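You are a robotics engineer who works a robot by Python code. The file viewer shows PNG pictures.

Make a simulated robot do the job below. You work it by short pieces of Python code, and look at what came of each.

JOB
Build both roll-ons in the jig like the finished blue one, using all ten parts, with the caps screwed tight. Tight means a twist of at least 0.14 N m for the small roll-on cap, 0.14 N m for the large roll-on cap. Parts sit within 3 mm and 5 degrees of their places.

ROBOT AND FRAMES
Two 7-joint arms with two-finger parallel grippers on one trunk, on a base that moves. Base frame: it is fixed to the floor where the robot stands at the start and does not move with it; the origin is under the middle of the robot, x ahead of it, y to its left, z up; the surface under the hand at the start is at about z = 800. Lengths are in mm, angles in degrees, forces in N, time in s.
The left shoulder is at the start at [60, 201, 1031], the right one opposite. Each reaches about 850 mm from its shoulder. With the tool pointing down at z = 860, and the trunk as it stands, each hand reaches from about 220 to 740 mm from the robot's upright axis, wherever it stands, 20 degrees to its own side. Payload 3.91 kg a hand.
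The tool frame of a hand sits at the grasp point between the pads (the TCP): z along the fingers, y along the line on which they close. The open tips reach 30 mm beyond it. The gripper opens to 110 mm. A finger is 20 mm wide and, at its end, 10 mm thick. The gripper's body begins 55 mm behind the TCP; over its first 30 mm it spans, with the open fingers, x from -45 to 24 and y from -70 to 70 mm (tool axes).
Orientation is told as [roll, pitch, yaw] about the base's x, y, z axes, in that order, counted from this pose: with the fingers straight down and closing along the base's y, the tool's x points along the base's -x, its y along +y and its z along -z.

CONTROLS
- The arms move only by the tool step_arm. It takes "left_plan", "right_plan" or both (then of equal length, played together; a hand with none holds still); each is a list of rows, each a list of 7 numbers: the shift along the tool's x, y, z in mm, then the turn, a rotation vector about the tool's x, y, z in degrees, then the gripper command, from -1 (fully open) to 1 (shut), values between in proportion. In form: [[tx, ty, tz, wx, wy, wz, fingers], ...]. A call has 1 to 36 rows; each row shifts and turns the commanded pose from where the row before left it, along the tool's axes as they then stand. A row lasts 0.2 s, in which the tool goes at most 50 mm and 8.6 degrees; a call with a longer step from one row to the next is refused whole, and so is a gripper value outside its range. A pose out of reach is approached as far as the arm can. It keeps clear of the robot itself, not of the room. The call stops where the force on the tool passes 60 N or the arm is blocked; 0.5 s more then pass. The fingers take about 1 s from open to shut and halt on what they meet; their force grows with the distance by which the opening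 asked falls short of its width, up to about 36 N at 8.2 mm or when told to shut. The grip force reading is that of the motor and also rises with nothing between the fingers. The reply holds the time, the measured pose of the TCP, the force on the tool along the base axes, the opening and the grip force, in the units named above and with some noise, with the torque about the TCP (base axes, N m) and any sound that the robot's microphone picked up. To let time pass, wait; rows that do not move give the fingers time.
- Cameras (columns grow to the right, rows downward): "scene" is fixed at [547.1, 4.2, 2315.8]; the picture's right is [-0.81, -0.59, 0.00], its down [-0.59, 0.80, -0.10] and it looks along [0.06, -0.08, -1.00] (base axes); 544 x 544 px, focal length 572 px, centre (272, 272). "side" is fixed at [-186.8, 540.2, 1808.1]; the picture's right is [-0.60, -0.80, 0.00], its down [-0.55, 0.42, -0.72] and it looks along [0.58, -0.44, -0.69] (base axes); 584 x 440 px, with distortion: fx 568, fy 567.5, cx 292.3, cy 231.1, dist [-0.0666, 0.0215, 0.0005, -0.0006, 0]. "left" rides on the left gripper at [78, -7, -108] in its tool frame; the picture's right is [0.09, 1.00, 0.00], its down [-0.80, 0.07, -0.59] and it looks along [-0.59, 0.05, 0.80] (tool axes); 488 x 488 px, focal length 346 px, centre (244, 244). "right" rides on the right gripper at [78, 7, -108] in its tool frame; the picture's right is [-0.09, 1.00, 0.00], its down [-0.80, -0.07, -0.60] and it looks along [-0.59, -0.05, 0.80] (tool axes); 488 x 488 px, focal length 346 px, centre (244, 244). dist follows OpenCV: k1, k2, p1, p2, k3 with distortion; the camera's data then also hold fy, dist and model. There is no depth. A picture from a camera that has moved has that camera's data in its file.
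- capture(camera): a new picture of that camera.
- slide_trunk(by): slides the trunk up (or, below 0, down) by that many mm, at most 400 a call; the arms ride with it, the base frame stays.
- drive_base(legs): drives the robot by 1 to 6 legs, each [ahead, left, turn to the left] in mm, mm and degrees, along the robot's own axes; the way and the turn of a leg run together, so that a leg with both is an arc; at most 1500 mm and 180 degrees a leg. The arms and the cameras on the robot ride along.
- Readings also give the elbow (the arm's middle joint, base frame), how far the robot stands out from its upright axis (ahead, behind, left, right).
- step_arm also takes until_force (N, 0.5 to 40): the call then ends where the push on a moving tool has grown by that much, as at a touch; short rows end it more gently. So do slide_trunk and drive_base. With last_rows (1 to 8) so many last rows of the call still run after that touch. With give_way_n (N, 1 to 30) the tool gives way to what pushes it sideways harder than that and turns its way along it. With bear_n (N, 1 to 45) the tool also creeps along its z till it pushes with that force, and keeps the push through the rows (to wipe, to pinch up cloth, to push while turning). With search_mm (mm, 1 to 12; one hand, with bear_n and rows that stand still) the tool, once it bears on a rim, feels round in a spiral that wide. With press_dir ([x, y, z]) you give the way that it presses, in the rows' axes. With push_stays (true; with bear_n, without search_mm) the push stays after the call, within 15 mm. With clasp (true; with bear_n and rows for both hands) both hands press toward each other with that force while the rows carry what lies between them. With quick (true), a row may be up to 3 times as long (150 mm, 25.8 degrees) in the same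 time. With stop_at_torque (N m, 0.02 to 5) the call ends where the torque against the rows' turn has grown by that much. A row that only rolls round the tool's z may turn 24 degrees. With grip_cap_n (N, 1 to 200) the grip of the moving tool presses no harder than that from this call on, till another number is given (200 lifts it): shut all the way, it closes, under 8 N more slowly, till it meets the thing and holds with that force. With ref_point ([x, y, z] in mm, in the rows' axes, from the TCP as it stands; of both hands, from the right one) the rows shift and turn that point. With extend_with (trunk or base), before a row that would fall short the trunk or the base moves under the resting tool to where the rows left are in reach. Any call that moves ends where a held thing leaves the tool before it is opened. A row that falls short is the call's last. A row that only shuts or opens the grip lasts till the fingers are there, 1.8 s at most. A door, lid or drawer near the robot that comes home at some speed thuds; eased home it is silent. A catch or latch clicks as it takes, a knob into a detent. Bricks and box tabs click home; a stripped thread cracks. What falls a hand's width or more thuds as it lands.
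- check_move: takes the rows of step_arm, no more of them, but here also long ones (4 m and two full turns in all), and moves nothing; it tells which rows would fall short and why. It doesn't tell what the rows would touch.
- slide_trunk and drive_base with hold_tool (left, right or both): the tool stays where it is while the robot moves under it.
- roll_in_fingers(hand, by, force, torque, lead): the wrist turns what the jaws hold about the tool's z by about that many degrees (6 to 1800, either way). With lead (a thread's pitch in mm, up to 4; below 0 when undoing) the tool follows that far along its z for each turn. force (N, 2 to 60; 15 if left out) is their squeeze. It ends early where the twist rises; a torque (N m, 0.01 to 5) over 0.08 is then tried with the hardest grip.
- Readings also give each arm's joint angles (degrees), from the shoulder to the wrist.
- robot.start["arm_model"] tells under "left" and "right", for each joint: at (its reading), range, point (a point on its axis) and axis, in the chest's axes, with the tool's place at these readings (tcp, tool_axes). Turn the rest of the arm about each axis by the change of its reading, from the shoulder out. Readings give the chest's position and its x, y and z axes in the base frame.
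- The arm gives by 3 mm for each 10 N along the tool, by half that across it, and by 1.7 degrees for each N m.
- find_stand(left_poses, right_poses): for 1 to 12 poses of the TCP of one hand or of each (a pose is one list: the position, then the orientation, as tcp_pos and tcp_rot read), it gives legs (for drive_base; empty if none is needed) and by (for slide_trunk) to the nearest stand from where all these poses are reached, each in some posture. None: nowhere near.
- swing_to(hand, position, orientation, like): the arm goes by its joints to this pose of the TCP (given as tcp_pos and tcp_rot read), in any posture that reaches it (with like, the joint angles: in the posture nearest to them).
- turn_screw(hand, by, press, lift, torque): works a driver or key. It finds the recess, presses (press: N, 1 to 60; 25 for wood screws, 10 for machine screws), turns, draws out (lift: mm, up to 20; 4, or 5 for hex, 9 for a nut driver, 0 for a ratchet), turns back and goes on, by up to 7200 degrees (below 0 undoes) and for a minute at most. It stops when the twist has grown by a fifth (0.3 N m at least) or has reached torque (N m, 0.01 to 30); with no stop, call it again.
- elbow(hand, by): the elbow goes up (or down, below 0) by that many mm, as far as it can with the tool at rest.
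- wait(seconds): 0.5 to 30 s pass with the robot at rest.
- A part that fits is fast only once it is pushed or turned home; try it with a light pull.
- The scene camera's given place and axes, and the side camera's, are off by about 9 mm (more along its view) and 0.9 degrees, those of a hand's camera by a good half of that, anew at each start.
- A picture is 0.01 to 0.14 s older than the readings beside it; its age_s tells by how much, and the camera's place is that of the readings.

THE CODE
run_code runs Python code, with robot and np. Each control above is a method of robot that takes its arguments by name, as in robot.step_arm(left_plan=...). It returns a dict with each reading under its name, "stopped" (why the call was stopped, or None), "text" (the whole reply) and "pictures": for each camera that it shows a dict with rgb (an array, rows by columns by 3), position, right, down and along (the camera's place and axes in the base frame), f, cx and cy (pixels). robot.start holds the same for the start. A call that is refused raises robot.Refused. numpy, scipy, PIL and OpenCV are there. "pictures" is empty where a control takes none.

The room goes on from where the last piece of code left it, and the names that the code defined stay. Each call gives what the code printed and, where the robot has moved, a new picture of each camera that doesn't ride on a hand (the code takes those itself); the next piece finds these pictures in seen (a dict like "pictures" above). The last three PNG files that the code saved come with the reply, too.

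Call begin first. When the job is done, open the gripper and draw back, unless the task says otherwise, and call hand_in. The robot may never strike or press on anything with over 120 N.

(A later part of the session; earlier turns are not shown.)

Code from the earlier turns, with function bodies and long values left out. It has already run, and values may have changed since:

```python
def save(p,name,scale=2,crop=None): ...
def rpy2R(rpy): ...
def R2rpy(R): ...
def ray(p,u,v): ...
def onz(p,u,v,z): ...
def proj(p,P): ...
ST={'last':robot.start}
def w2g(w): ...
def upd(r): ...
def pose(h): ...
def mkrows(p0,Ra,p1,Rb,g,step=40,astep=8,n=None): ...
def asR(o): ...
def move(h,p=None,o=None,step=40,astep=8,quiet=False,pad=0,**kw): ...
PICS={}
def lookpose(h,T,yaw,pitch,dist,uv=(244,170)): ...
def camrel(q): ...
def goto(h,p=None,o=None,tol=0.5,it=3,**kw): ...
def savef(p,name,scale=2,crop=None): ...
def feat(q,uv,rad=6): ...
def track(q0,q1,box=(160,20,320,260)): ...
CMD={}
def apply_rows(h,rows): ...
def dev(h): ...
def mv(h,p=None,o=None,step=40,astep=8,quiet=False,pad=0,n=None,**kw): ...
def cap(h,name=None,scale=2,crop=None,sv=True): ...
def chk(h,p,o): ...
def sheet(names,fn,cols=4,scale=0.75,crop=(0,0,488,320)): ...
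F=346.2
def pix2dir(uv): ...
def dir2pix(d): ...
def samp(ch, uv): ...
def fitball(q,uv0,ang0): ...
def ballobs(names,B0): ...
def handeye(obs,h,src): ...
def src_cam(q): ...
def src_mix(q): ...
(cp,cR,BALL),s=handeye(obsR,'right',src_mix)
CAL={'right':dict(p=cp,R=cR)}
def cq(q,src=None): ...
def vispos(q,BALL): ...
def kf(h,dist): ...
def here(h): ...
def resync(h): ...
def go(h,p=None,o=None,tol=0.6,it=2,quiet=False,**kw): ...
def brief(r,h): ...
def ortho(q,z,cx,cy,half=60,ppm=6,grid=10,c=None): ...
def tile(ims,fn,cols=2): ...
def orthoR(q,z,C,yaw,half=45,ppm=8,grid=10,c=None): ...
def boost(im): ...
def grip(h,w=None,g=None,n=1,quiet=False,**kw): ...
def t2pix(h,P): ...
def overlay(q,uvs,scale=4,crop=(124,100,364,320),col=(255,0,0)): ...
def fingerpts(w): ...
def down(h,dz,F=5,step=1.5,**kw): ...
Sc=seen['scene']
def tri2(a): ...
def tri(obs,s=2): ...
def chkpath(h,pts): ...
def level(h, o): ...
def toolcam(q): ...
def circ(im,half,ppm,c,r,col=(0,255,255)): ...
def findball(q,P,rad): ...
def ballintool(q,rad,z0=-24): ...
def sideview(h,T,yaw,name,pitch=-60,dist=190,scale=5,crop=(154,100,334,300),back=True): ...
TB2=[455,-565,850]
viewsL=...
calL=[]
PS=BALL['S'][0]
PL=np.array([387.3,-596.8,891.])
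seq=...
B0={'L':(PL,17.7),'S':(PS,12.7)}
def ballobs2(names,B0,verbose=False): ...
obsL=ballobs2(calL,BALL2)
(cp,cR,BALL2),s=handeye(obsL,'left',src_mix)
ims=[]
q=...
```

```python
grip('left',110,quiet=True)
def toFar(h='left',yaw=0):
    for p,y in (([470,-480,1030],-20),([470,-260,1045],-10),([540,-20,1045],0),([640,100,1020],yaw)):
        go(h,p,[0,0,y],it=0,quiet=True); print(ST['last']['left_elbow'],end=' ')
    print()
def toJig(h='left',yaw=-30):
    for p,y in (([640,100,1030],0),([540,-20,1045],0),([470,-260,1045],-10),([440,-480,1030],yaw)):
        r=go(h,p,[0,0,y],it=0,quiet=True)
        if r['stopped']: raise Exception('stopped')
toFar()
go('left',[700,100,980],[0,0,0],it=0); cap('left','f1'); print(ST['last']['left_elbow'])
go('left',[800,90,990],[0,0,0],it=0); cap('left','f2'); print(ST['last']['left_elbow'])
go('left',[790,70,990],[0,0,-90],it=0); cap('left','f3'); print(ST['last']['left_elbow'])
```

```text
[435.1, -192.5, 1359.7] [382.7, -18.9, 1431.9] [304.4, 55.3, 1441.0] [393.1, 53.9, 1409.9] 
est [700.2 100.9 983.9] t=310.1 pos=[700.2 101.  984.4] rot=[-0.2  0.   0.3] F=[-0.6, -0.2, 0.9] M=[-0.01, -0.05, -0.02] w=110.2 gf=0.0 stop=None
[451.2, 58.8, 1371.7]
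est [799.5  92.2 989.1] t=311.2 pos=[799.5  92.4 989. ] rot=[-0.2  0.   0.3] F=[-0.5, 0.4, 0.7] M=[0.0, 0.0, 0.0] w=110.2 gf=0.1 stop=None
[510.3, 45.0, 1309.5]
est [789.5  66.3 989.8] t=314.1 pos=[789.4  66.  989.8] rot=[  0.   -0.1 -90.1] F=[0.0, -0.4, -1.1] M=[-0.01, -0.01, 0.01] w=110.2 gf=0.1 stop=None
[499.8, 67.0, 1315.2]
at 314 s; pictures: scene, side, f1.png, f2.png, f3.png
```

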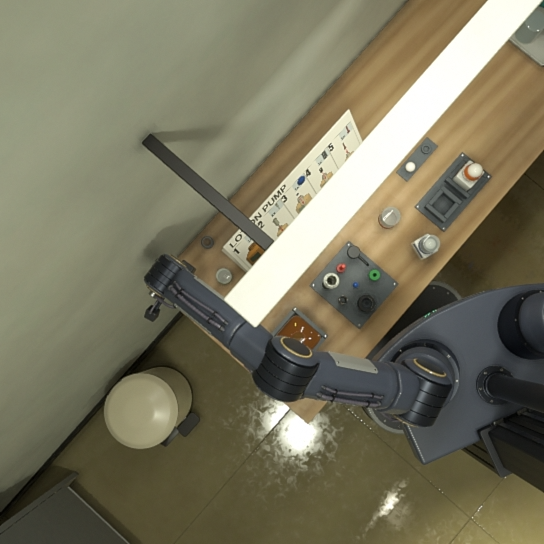

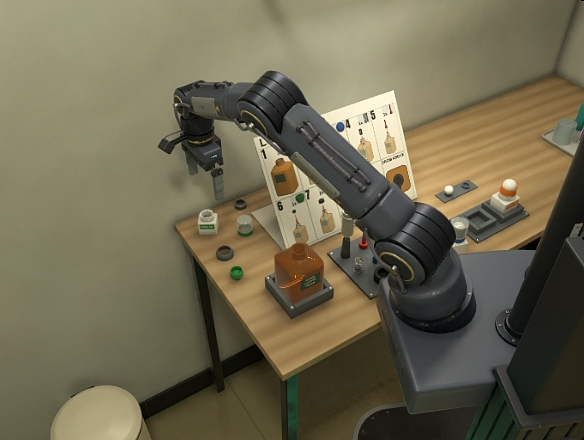

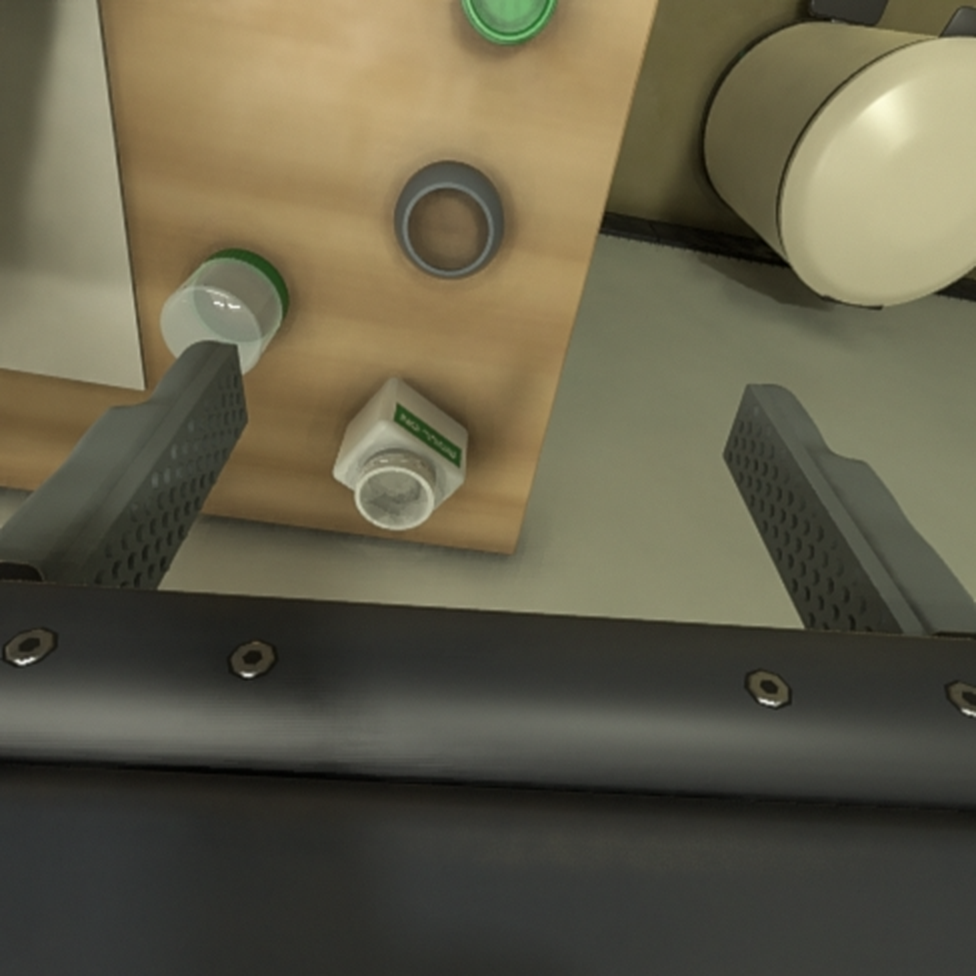

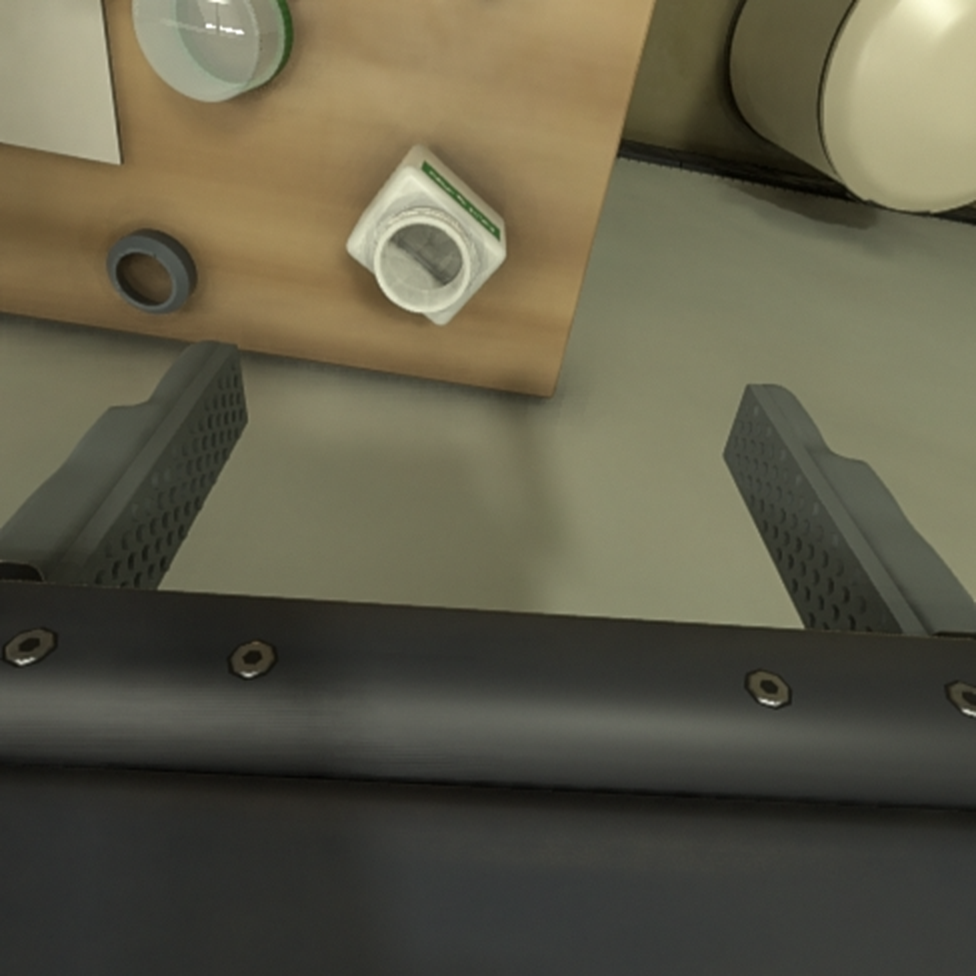

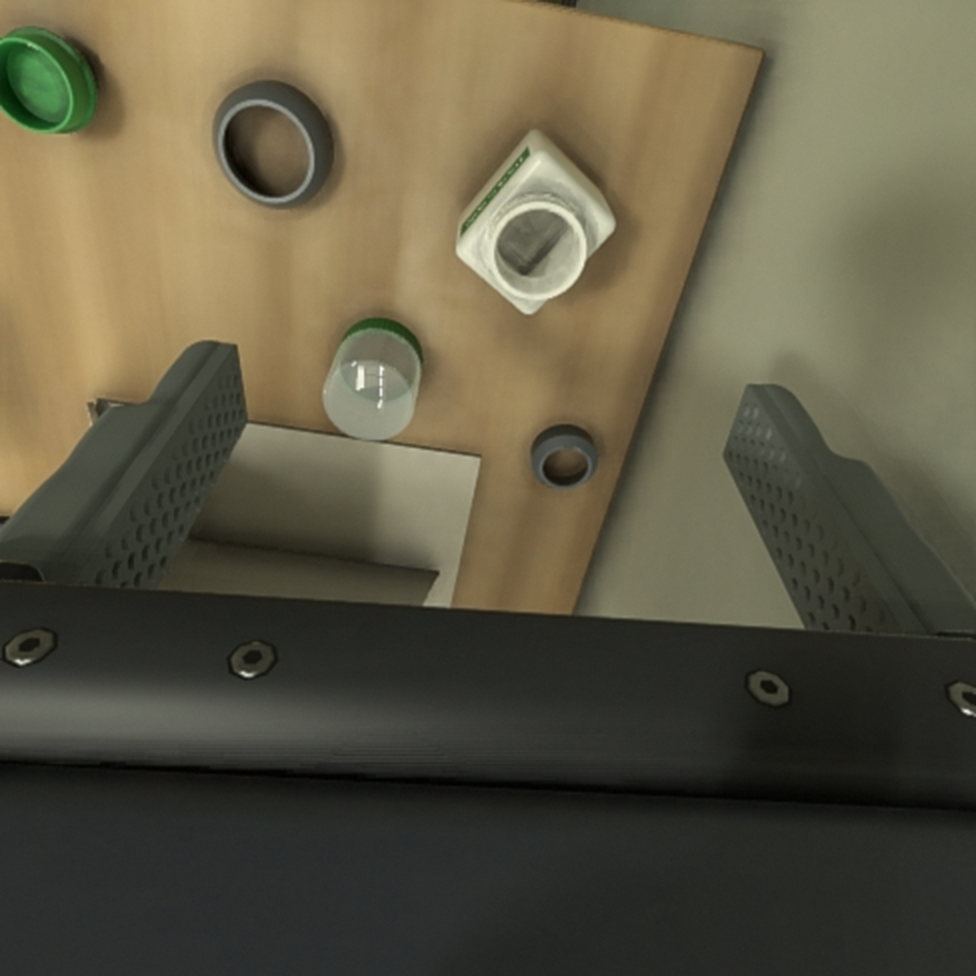

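```python
print('ringL top',tri([('f1',448,232),('f3',267,150)]))
print('botS neck',tri([('f1',394,496),('f2',422,265),('f3',540,250)]))
print('ringS top',tri([('f2',146,279),('f3',563,468)]))
print('capS top',tri([('f1',218,333),('f3',369,401)]))
print('tbl corner',tri([('f1',514,554),('f2',553,397),('f3',763,50)]))
print('board foot back',tri([('f1',146,390),('f2',121,164),('f3',481,456)]))
c=cq(PICS['f2']); print('back edge',onz(c,0,311/2,800),onz(c,553/2,397/2,800))
c=cq(PICS['f3']); print('board front foot',onz(c,90/2,420/2,800),onz(cq(PICS['l2']),43,62,800), 'far',onz(c,437/2,571/2,800))
RINGL=np.array([699,86.]);BOTS=np.array([800,71.]);RINGS=np.array([830,-50.]);CAPS=np.array([740,-5.])
tile([orthoR(PICS[n],z,C,0,40,6,10) for n,z,C in (('f1',818,RINGL),('f3',818,RINGL),('f2',844,BOTS),('f3',844,BOTS),('f2',813,RINGS),('f3',813,RINGS))],'o.png',3)
```

```text
ringL top (array([704.2,  83.8, 817.2]), [0.3, 0.3])
botS neck (array([805.8,  67.8, 855.3]), [0.1, 0.0, 0.1])
ringS top (array([833.5, -46.4, 821.3]), [0.1, 0.1])
capS top (array([743.2,  -3.2, 842.8]), [1.2, 1.2])
tbl corner (array([882.5, 129. , 801.4]), [0.3, 0.4, 0.2])
board foot back (array([794.2, -55.3, 803.1]), [0.1, 0.4, 0.3])
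back edge [ 862.99 -125.38  800.  ] [883.72 129.1  800.  ]
board front foot [597.37 -52.03 800.  ] [602.45 -39.23 800.  ] far [ 774.41 -140.78  800.  ]
at 314 s; pictures: o.png
```

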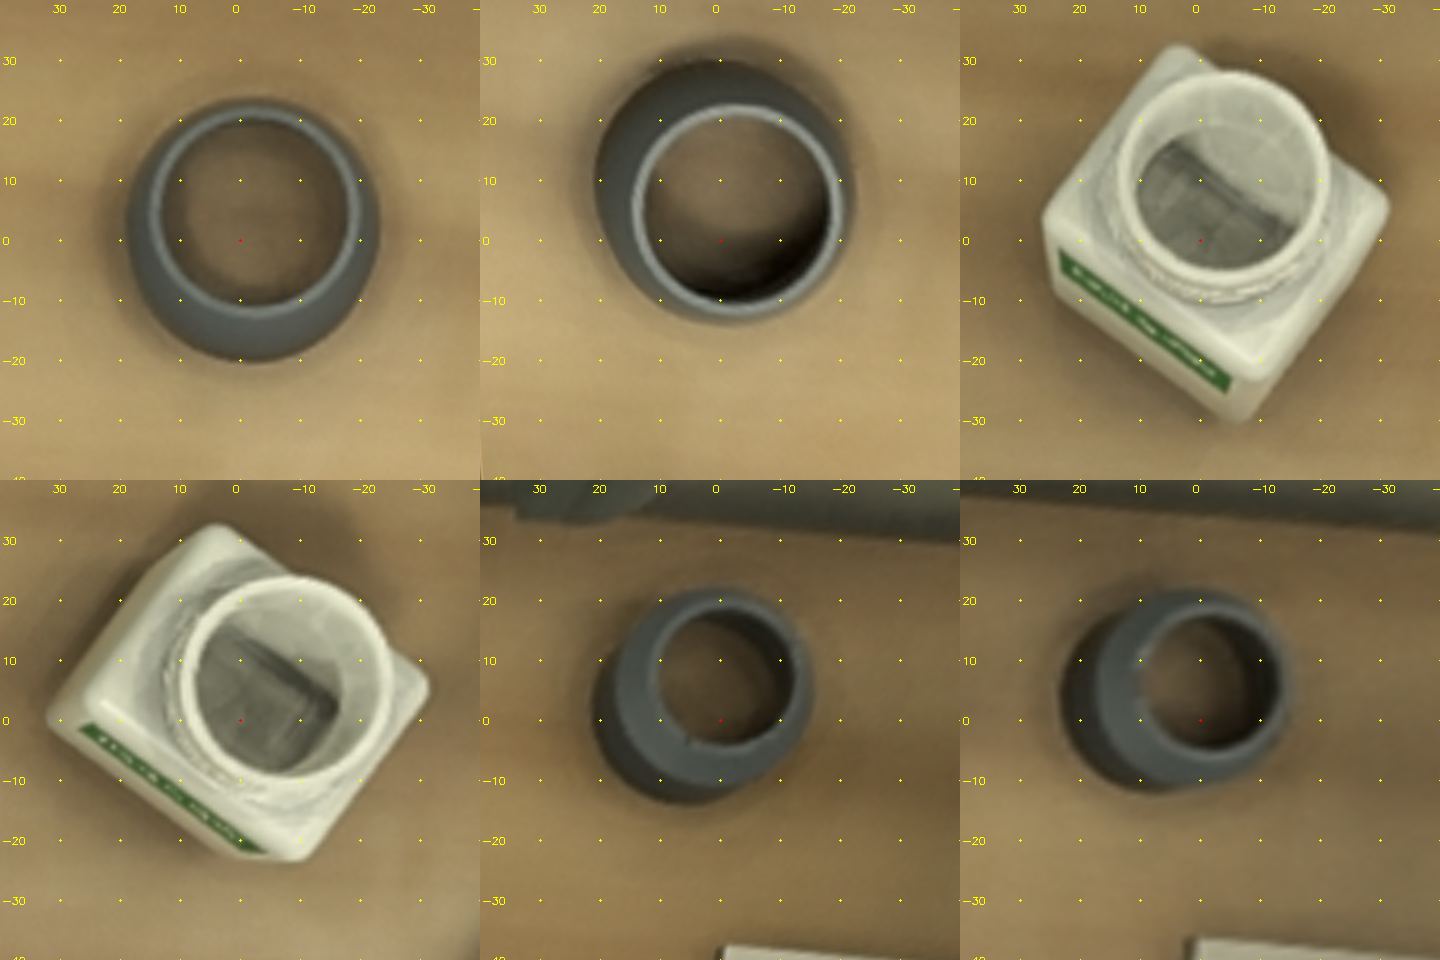

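```python
RINGL=np.array([704.2,83.8]);BOTS=np.array([805.8,67.8]);RINGS=np.array([834.5,-47.5]);CAPS=np.array([743,-3.5]);CUPS=np.array([627,99.])
grip('left',80,quiet=True)
go('left',[700,200,980],[0,-20,-90],it=0,quiet=True)
p,Rt=lookpose('left',[*RINGL,810],-90,-58,200,(244,185)); print(p,chkpath('left',[([p[0],220,900],Rt),(p,Rt)]))
p2,Rt2=lookpose('left',[*CUPS,810],-90,-58,190,(244,185)); print(p2)
```

```text
[703.18 150.32 837.77] (3, 'every row is in reach')
[626.38 155.57 836.81]
at 316 s; pictures: scene, side
```

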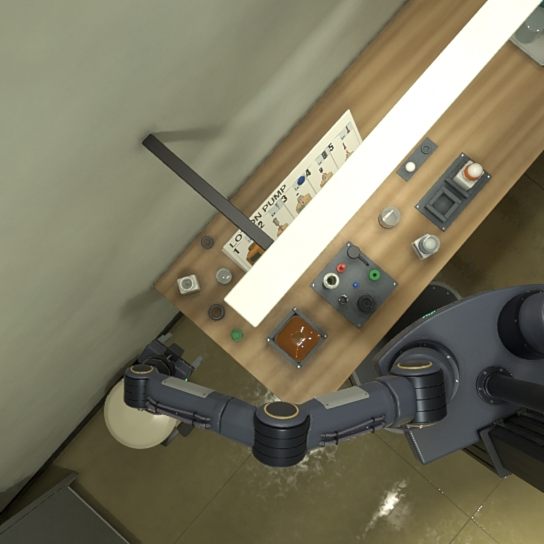

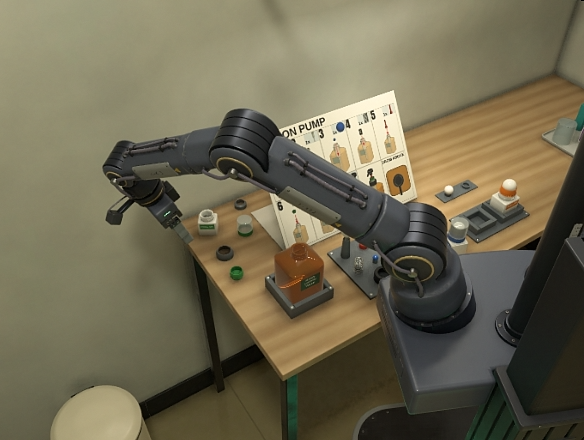

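```python
go('left',[p[0],220,900],Rt,it=0,quiet=True); print(ST['last']['left_elbow'])
assert ST['last']['left_elbow'][2]>1100
go('left',p,Rt,it=0,step=20); print(ST['last']['left_elbow'])
q=cap('left','s1',sv=False); savef(q,'s1.png',5,(134,110,354,290))
go('left',p2,Rt2,it=0,step=20)
q=cap('left','s2',sv=False); savef(q,'s2.png',5,(134,110,354,290))
go('left',[690,220,900],Rt,it=0,quiet=True)
go('left',[700,150,960],[0,0,-90],it=0,quiet=True)
```

```text
[471.8, 198.5, 1097.5]
Traceback (most recent call last):
  File "code52", line 3, in <module>
    assert ST['last']['left_elbow'][2]>1100
           ^^^^^^^^^^^^^^^^^^^^^^^^^^^^^^^^
AssertionError
at 318 s; pictures: scene, side
```

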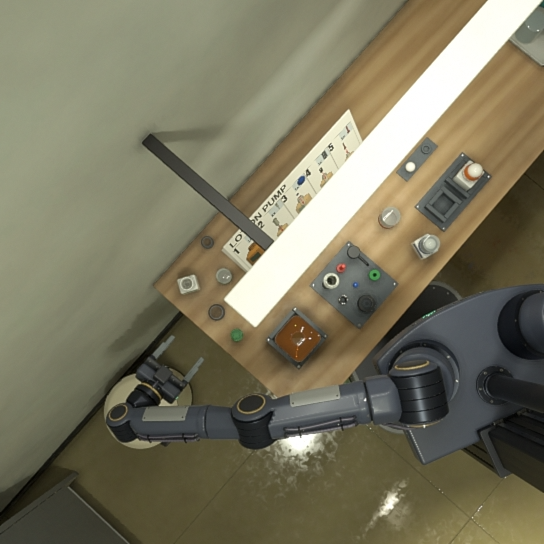

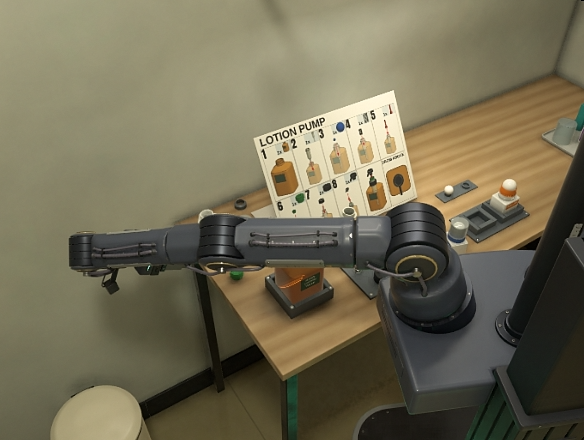

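```python
go('left',p,Rt,it=0,step=20); print(ST['last']['left_elbow'])
q=cap('left','s1',sv=False); savef(q,'s1.png',5,(134,110,354,290))
go('left',p2,Rt2,it=0,step=20); print(ST['last']['left_elbow'])
q=cap('left','s2',sv=False); savef(q,'s2.png',5,(134,110,354,290))
go('left',[660,190,900],Rt,it=0,quiet=True)
go('left',[700,130,950],[0,0,-90],it=0,quiet=True)
```

```text
est [703.3 150.2 841.2] t=319.3 pos=[703.3 150.2 841.6] rot=[  0.4 -58.  -90.2] F=[0.4, 0.4, 0.2] M=[0.0, 0.04, 0.02] w=79.9 gf=0.1 stop=None
[467.3, 208.8, 1119.0]
est [626.3 154.9 838.2] t=320.5 pos=[626.3 154.8 838.4] rot=[  0.3 -57.9 -90.1] F=[0.3, 0.4, 0.5] M=[0.05, 0.0, 0.02] w=79.9 gf=0.0 stop=None
[422.2, 235.6, 1167.5]
at 323 s; pictures: scene, side, s1.png, s2.png
```

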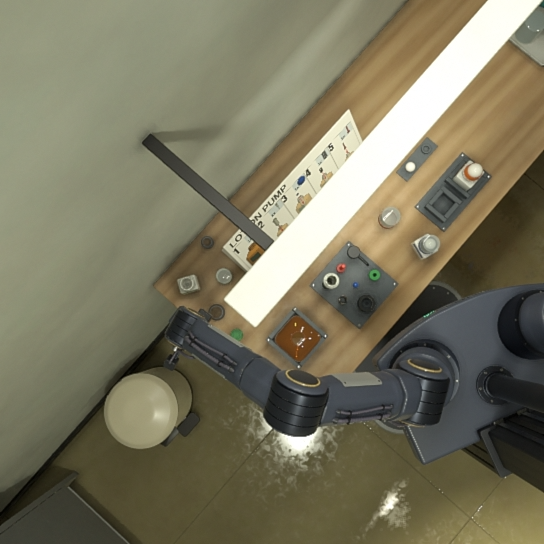

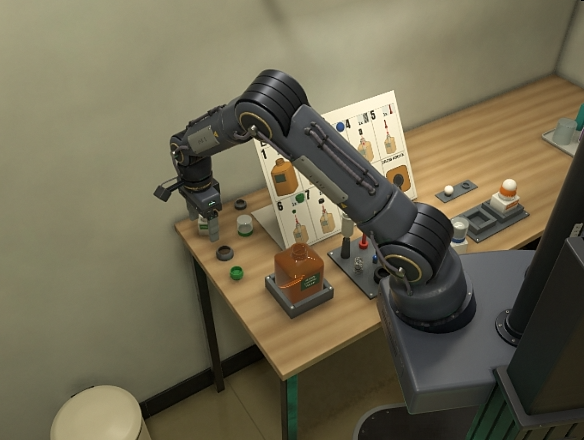

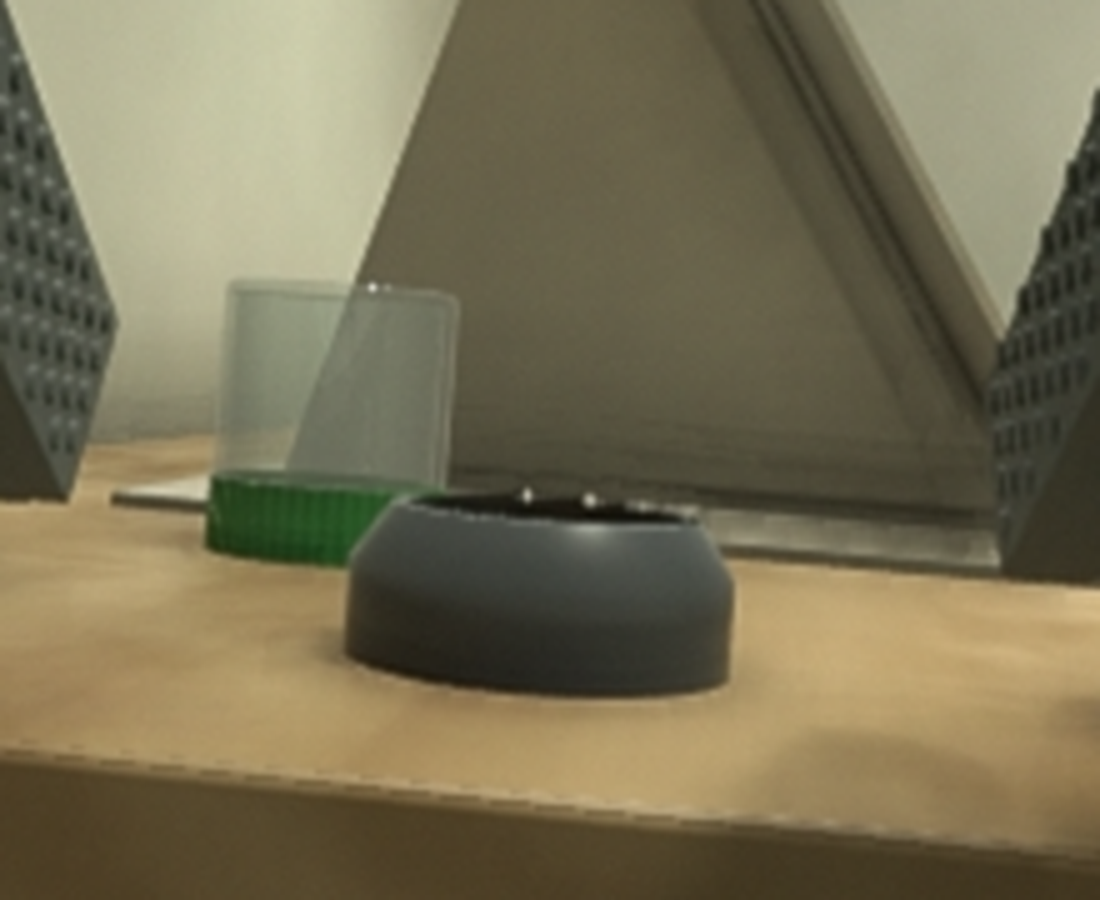

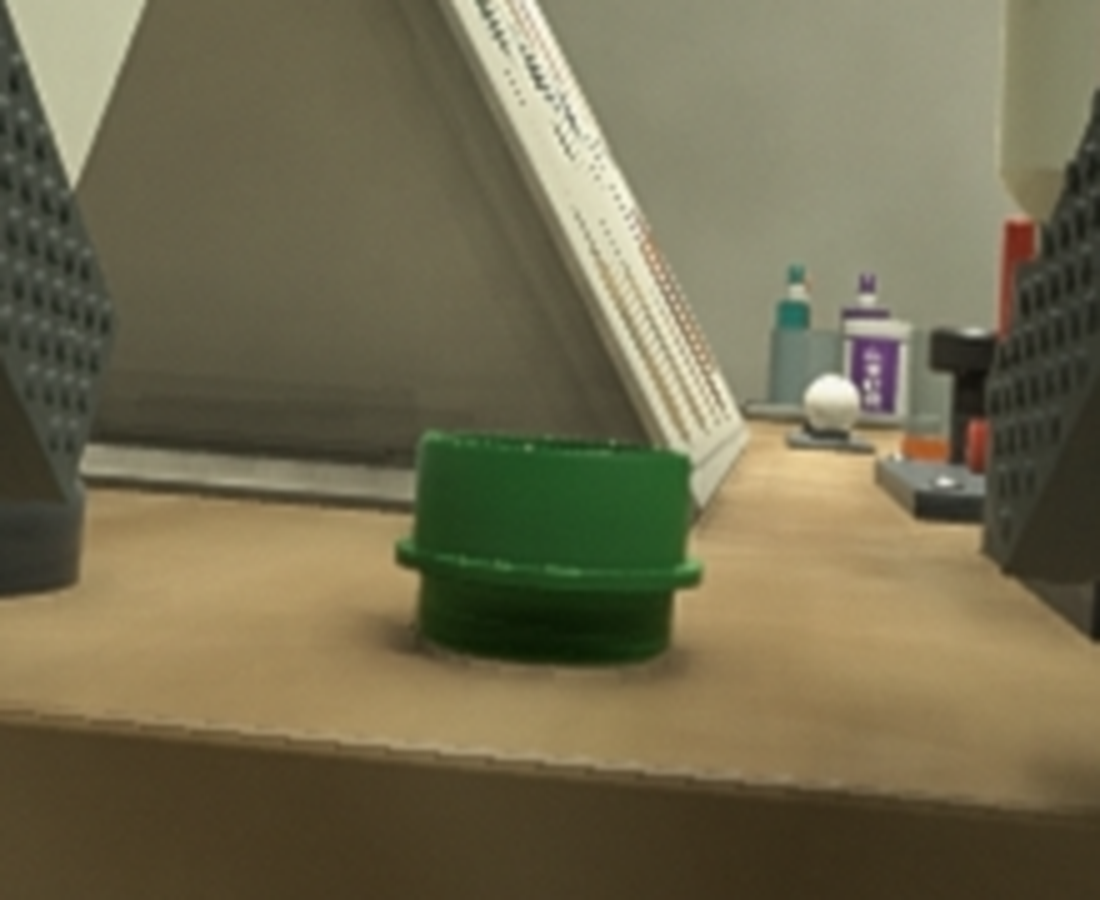

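```python
go('left',[*RINGL,930],[0,0,0],it=0,quiet=True); grip('left',62,quiet=True)
go('left',[*RINGL,880],[0,0,0],it=0,quiet=True,step=20); level('left',[0,0,0])
go('left',[*RINGL,858],step=12,it=2); qa=cap('left','r1',sv=False)
go('left',[*RINGL,835],step=8,it=2); qb=cap('left','r2',sv=False)
tile([circ(orthoR(x,817.5,RINGL,0,30,9,5),30,9,[0,0],17.5) for x in (qa,qb)],'o.png')
```

```text
est [704.5  84.7 858. ] t=330.2 pos=[704.7  85.3 858. ] rot=[-0.2  0.  -0.2] F=[0.1, 0.7, -0.2] M=[-0.01, 0.02, -0.02] w=61.9 gf=0.1 stop=None
est [704.1  83.7 834.8] t=331.3 pos=[704.1  83.7 834.7] rot=[-0.2  0.  -0.2] F=[-0.7, -0.2, -0.9] M=[0.01, 0.01, 0.01] w=61.9 gf=0.1 stop=None
at 331 s; pictures: scene, side, o.png
```

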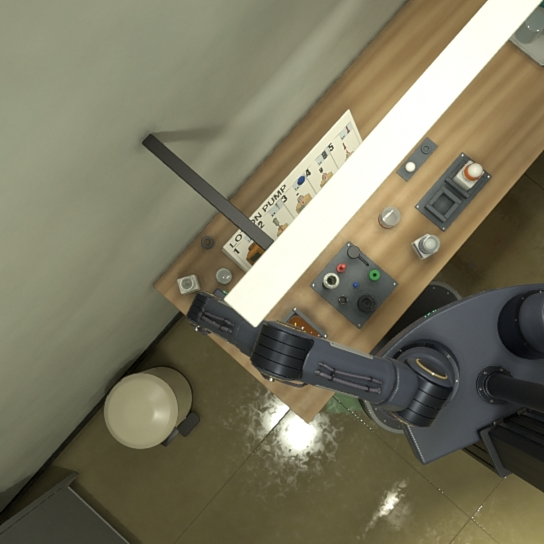

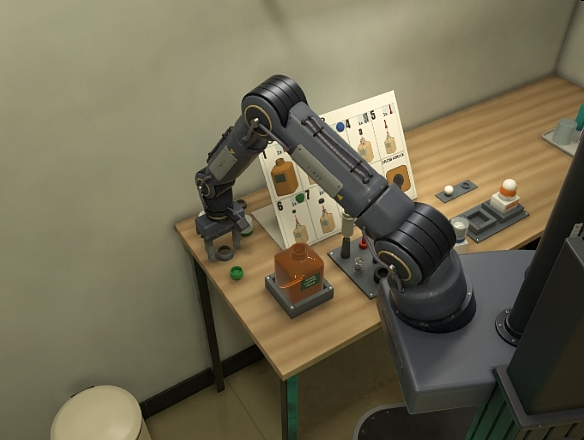

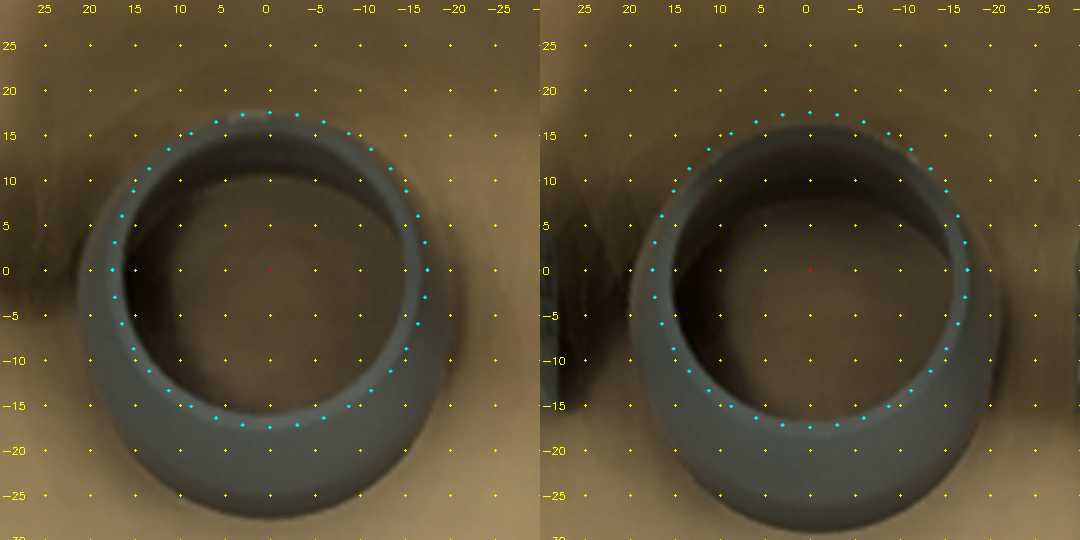

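```python
r=down('left',8,F=2,step=0.7)
mv('left',CMD['left'][0]+[-0.4,0,1.3])
grip('left',g=1,grip_cap_n=28); zg=pose('left')[0][2]
q0=cap('left','r3',sv=False)
go('left',here('left')+[0,0,50],step=12,it=0)
q=cap('left','r4',3,(94,60,394,320))
tile([circ(orthoR(x,817.5-zg,[0,0],0,30,10,5,c=toolcam(x)),30,10,[0,0],17.3) for x in (q0,q)],'o.png')
```

```text
t=333.8 pos=[706.   84.2 830.6] rot=[-0.2  0.  -0.2] F=[0.5, 0.3, 0.5] M=[0.01, 0.0, 0.03] w=61.9 gf=0.1 stop=stopped in row 10 (left 
dev [-1.3  0.3 -0.2] [-0.2 -0.1 -0.2] t=334.3 pos=[704.3  84.5 831.7] rot=[-0.2 -0.1 -0.2] F=[0.0, -0.1, 0.8] M=[0.01, 0.02, 0.01] w=61.9 gf=0.2 stop=None
t=336.0 pos=[703.8  84.9 831.7] rot=[ 0.   0.2 -0.2] F=[0.4, -0.1, -0.3] M=[0.03, 0.04, -0.02] w=43.2 gf=24.9 stop=None
est [705.9  82.8 880.5] t=337.3 pos=[705.9  82.6 880.3] rot=[ 0.   0.2 -0.2] F=[-0.5, 0.9, 0.7] M=[-0.01, -0.02, -0.01] w=42.9 gf=24.8 stop=None
at 337 s; pictures: scene, side, r4.png, o.png
```

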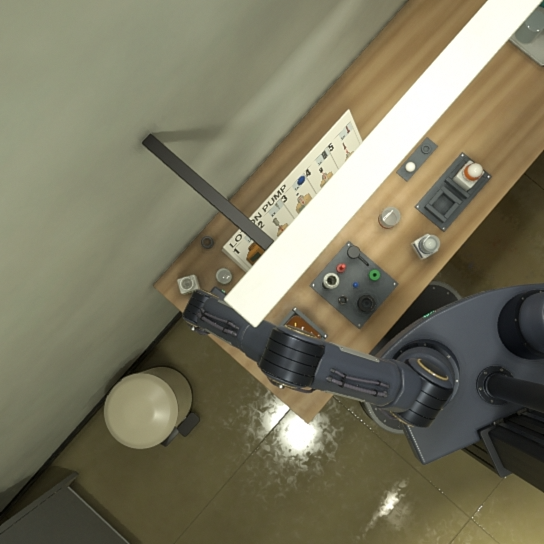

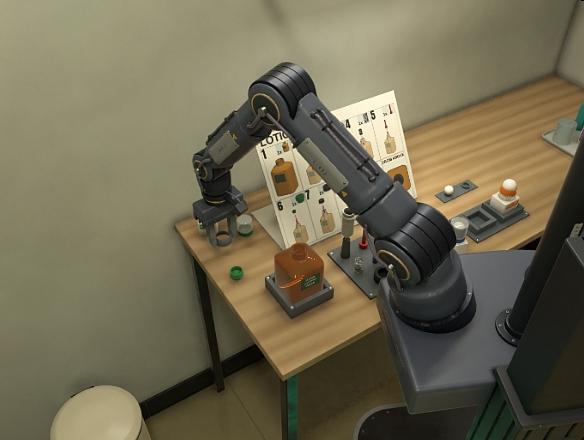

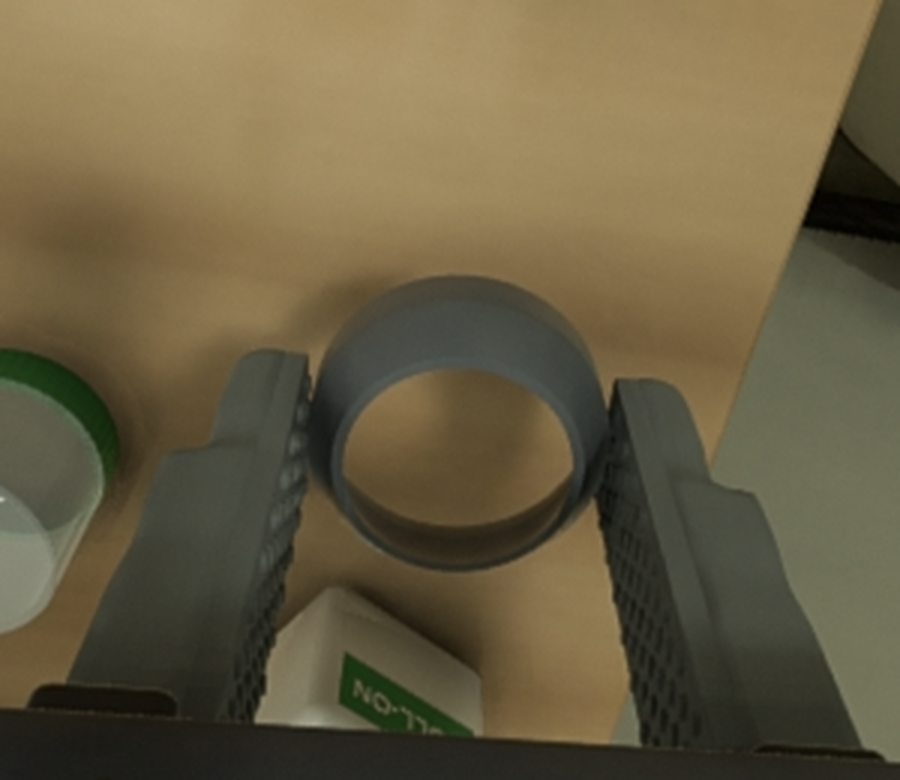

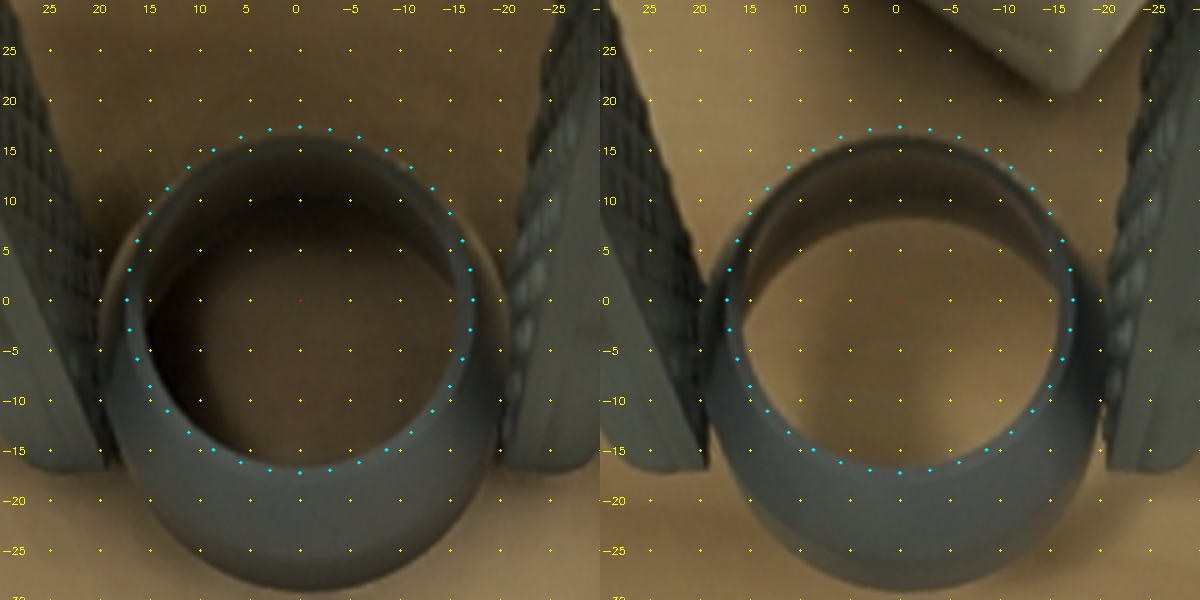

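```python
NL=np.array([386.7,-596.7])
pO,RO=lookpose('right',[*NL,885],80,-60,235,(244,190)); print(pO,chkpath('right',[([300,-780,1020],[0,-30,40]),([pO[0],-740,950],RO),(pO,RO)]))
grip('right',110,quiet=True)
go('right',[300,-780,1020],[0,-30,40],it=0,quiet=True)
go('right',[pO[0],-740,950],RO,it=0,quiet=True)
go('right',pO,RO,it=0); print(ST['last']['right_elbow'])
q=cap('right','o1',sv=False); savef(q,'o1.png',5,(144,110,344,290))
```

```text
[ 366.56 -697.29  908.27] (7, 'every row is in reach')
est [ 367.1 -700.1  908.9] t=343.6 pos=[ 367.2 -700.5  909. ] rot=[  0.5 -59.9  79.8] F=[-0.7, 0.7, 0.4] M=[0.0, 0.01, -0.01] w=109.6 gf=0.0 stop=None
[107.9, -724.8, 1161.9]
at 344 s; pictures: scene, side, o1.png
```

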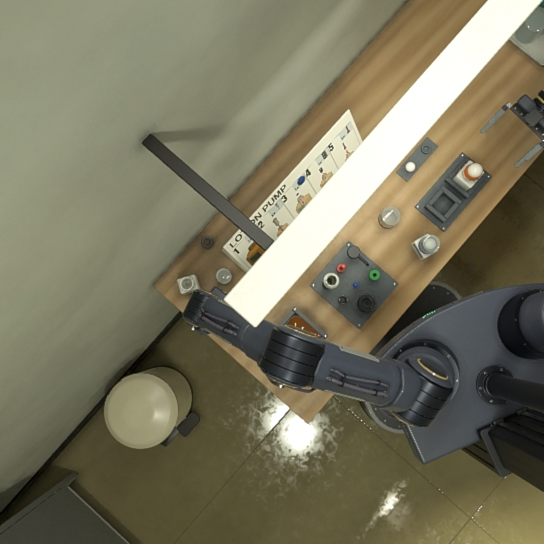

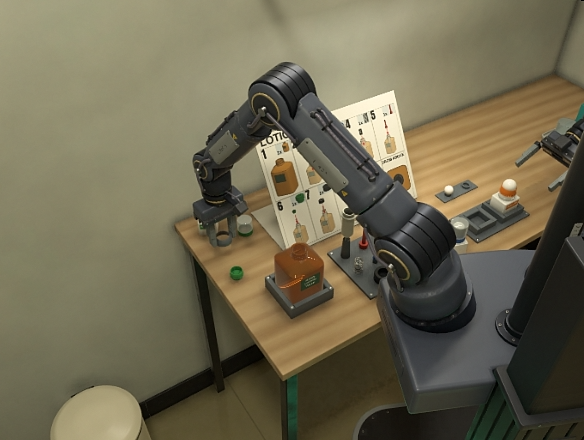

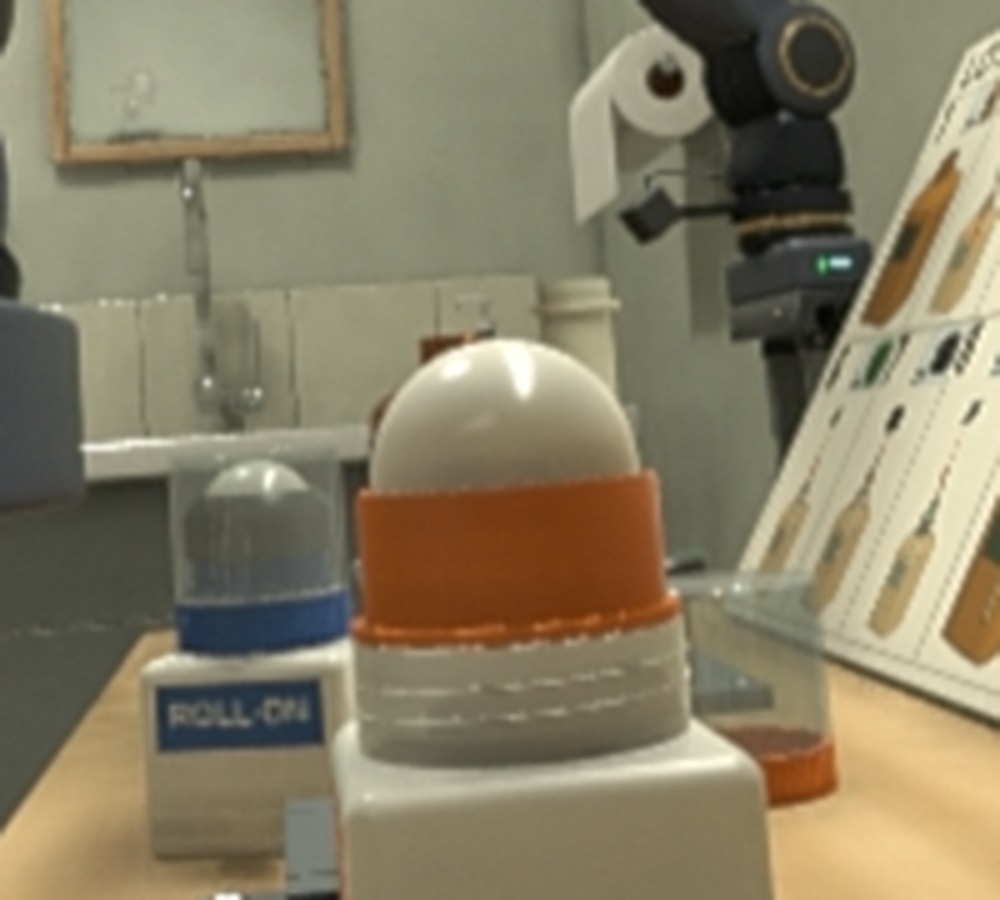

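```python
def obs(name,crop=(144,110,344,290),scale=4):
    q=cap('right',name,sv=False); return overlay(q,[],scale,crop)[::-1,::-1]
def Rz2(y): c,s=np.cos(np.radians(y)),np.sin(np.radians(y)); return np.array([[c,-s],[s,c]])
go('left',[690,90,1000],[0,0,0],it=0,quiet=True)
toJig(yaw=-60)
YW=-95
go('left',[NL[0],NL[1]-30,975],[0,0,YW],it=0,quiet=True); level('left',[0,0,YW])
qa=cap('left','r5',sv=False); print(findball(qa,PL,17.6))
tgt=NL-Rz2(YW)@np.array([-0.8,0])
go('left',[*tgt,950],it=1,step=15,quiet=True)
go('left',[*tgt,927],it=4,tol=0.45,step=8)
qb=cap('left','r6',sv=False)
tile([overlay(qb,[],4,(144,110,344,290)),obs('o2')],'o.png')
```

```text
(array([ 386.92, -596.28,  891.64]), np.float64(0.12087954922438088), 72)
est [ 386.6 -597.4  927.4] t=359.1 pos=[ 386.6 -597.4  927.7] rot=[  0.    0.1 -95. ] F=[0.2, -0.1, -0.3] M=[-0.02, 0.03, -0.01] w=42.9 gf=24.8 stop=None
at 359 s; pictures: scene, side, o.png
```

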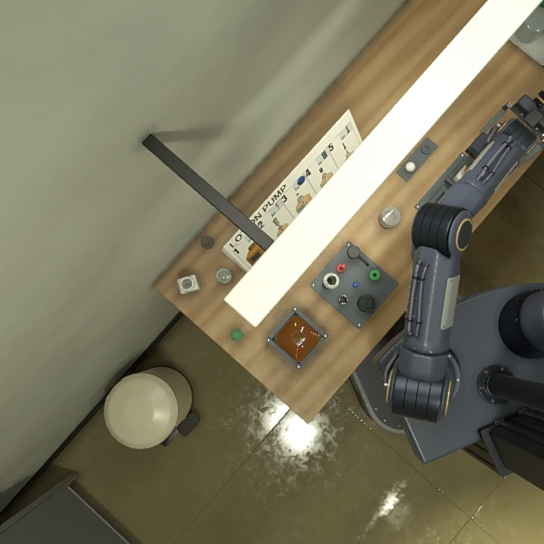

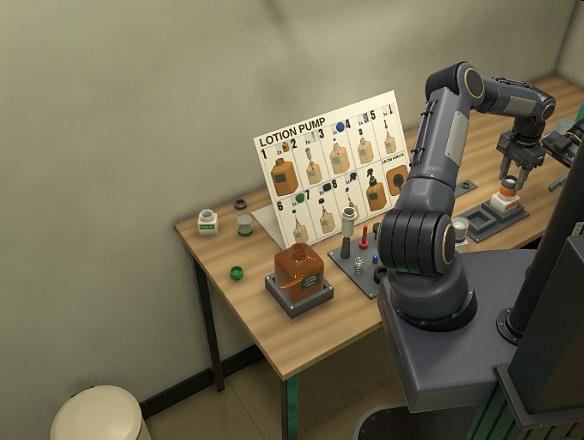

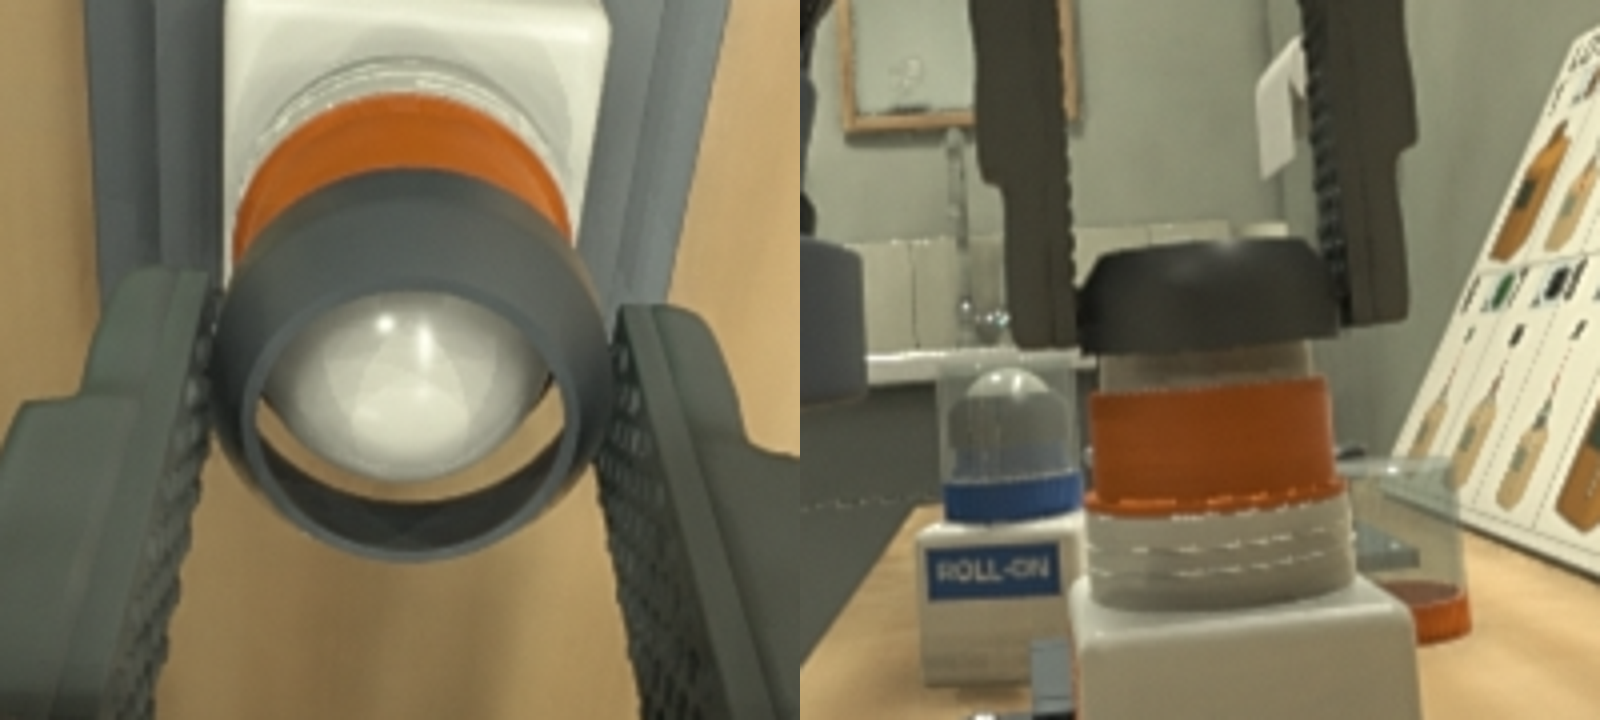

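```python
mv('left',CMD['left'][0]+[-0.6,0,0],quiet=True)
r=down('left',18,F=5,step=0.6)
qb=cap('left','r7',sv=False)
tile([overlay(qb,[],4,(144,110,344,290)),obs('o3')],'o.png')
```

```text
t=363.2 pos=[ 386.6 -597.3  920.7] rot=[  0.   0. -95.] F=[-1.3, -0.5, 0.2] M=[0.0, 0.04, -0.02] w=42.9 gf=24.6 stop=stopped in row 15 (left
at 363 s; pictures: scene, side, o.png
```

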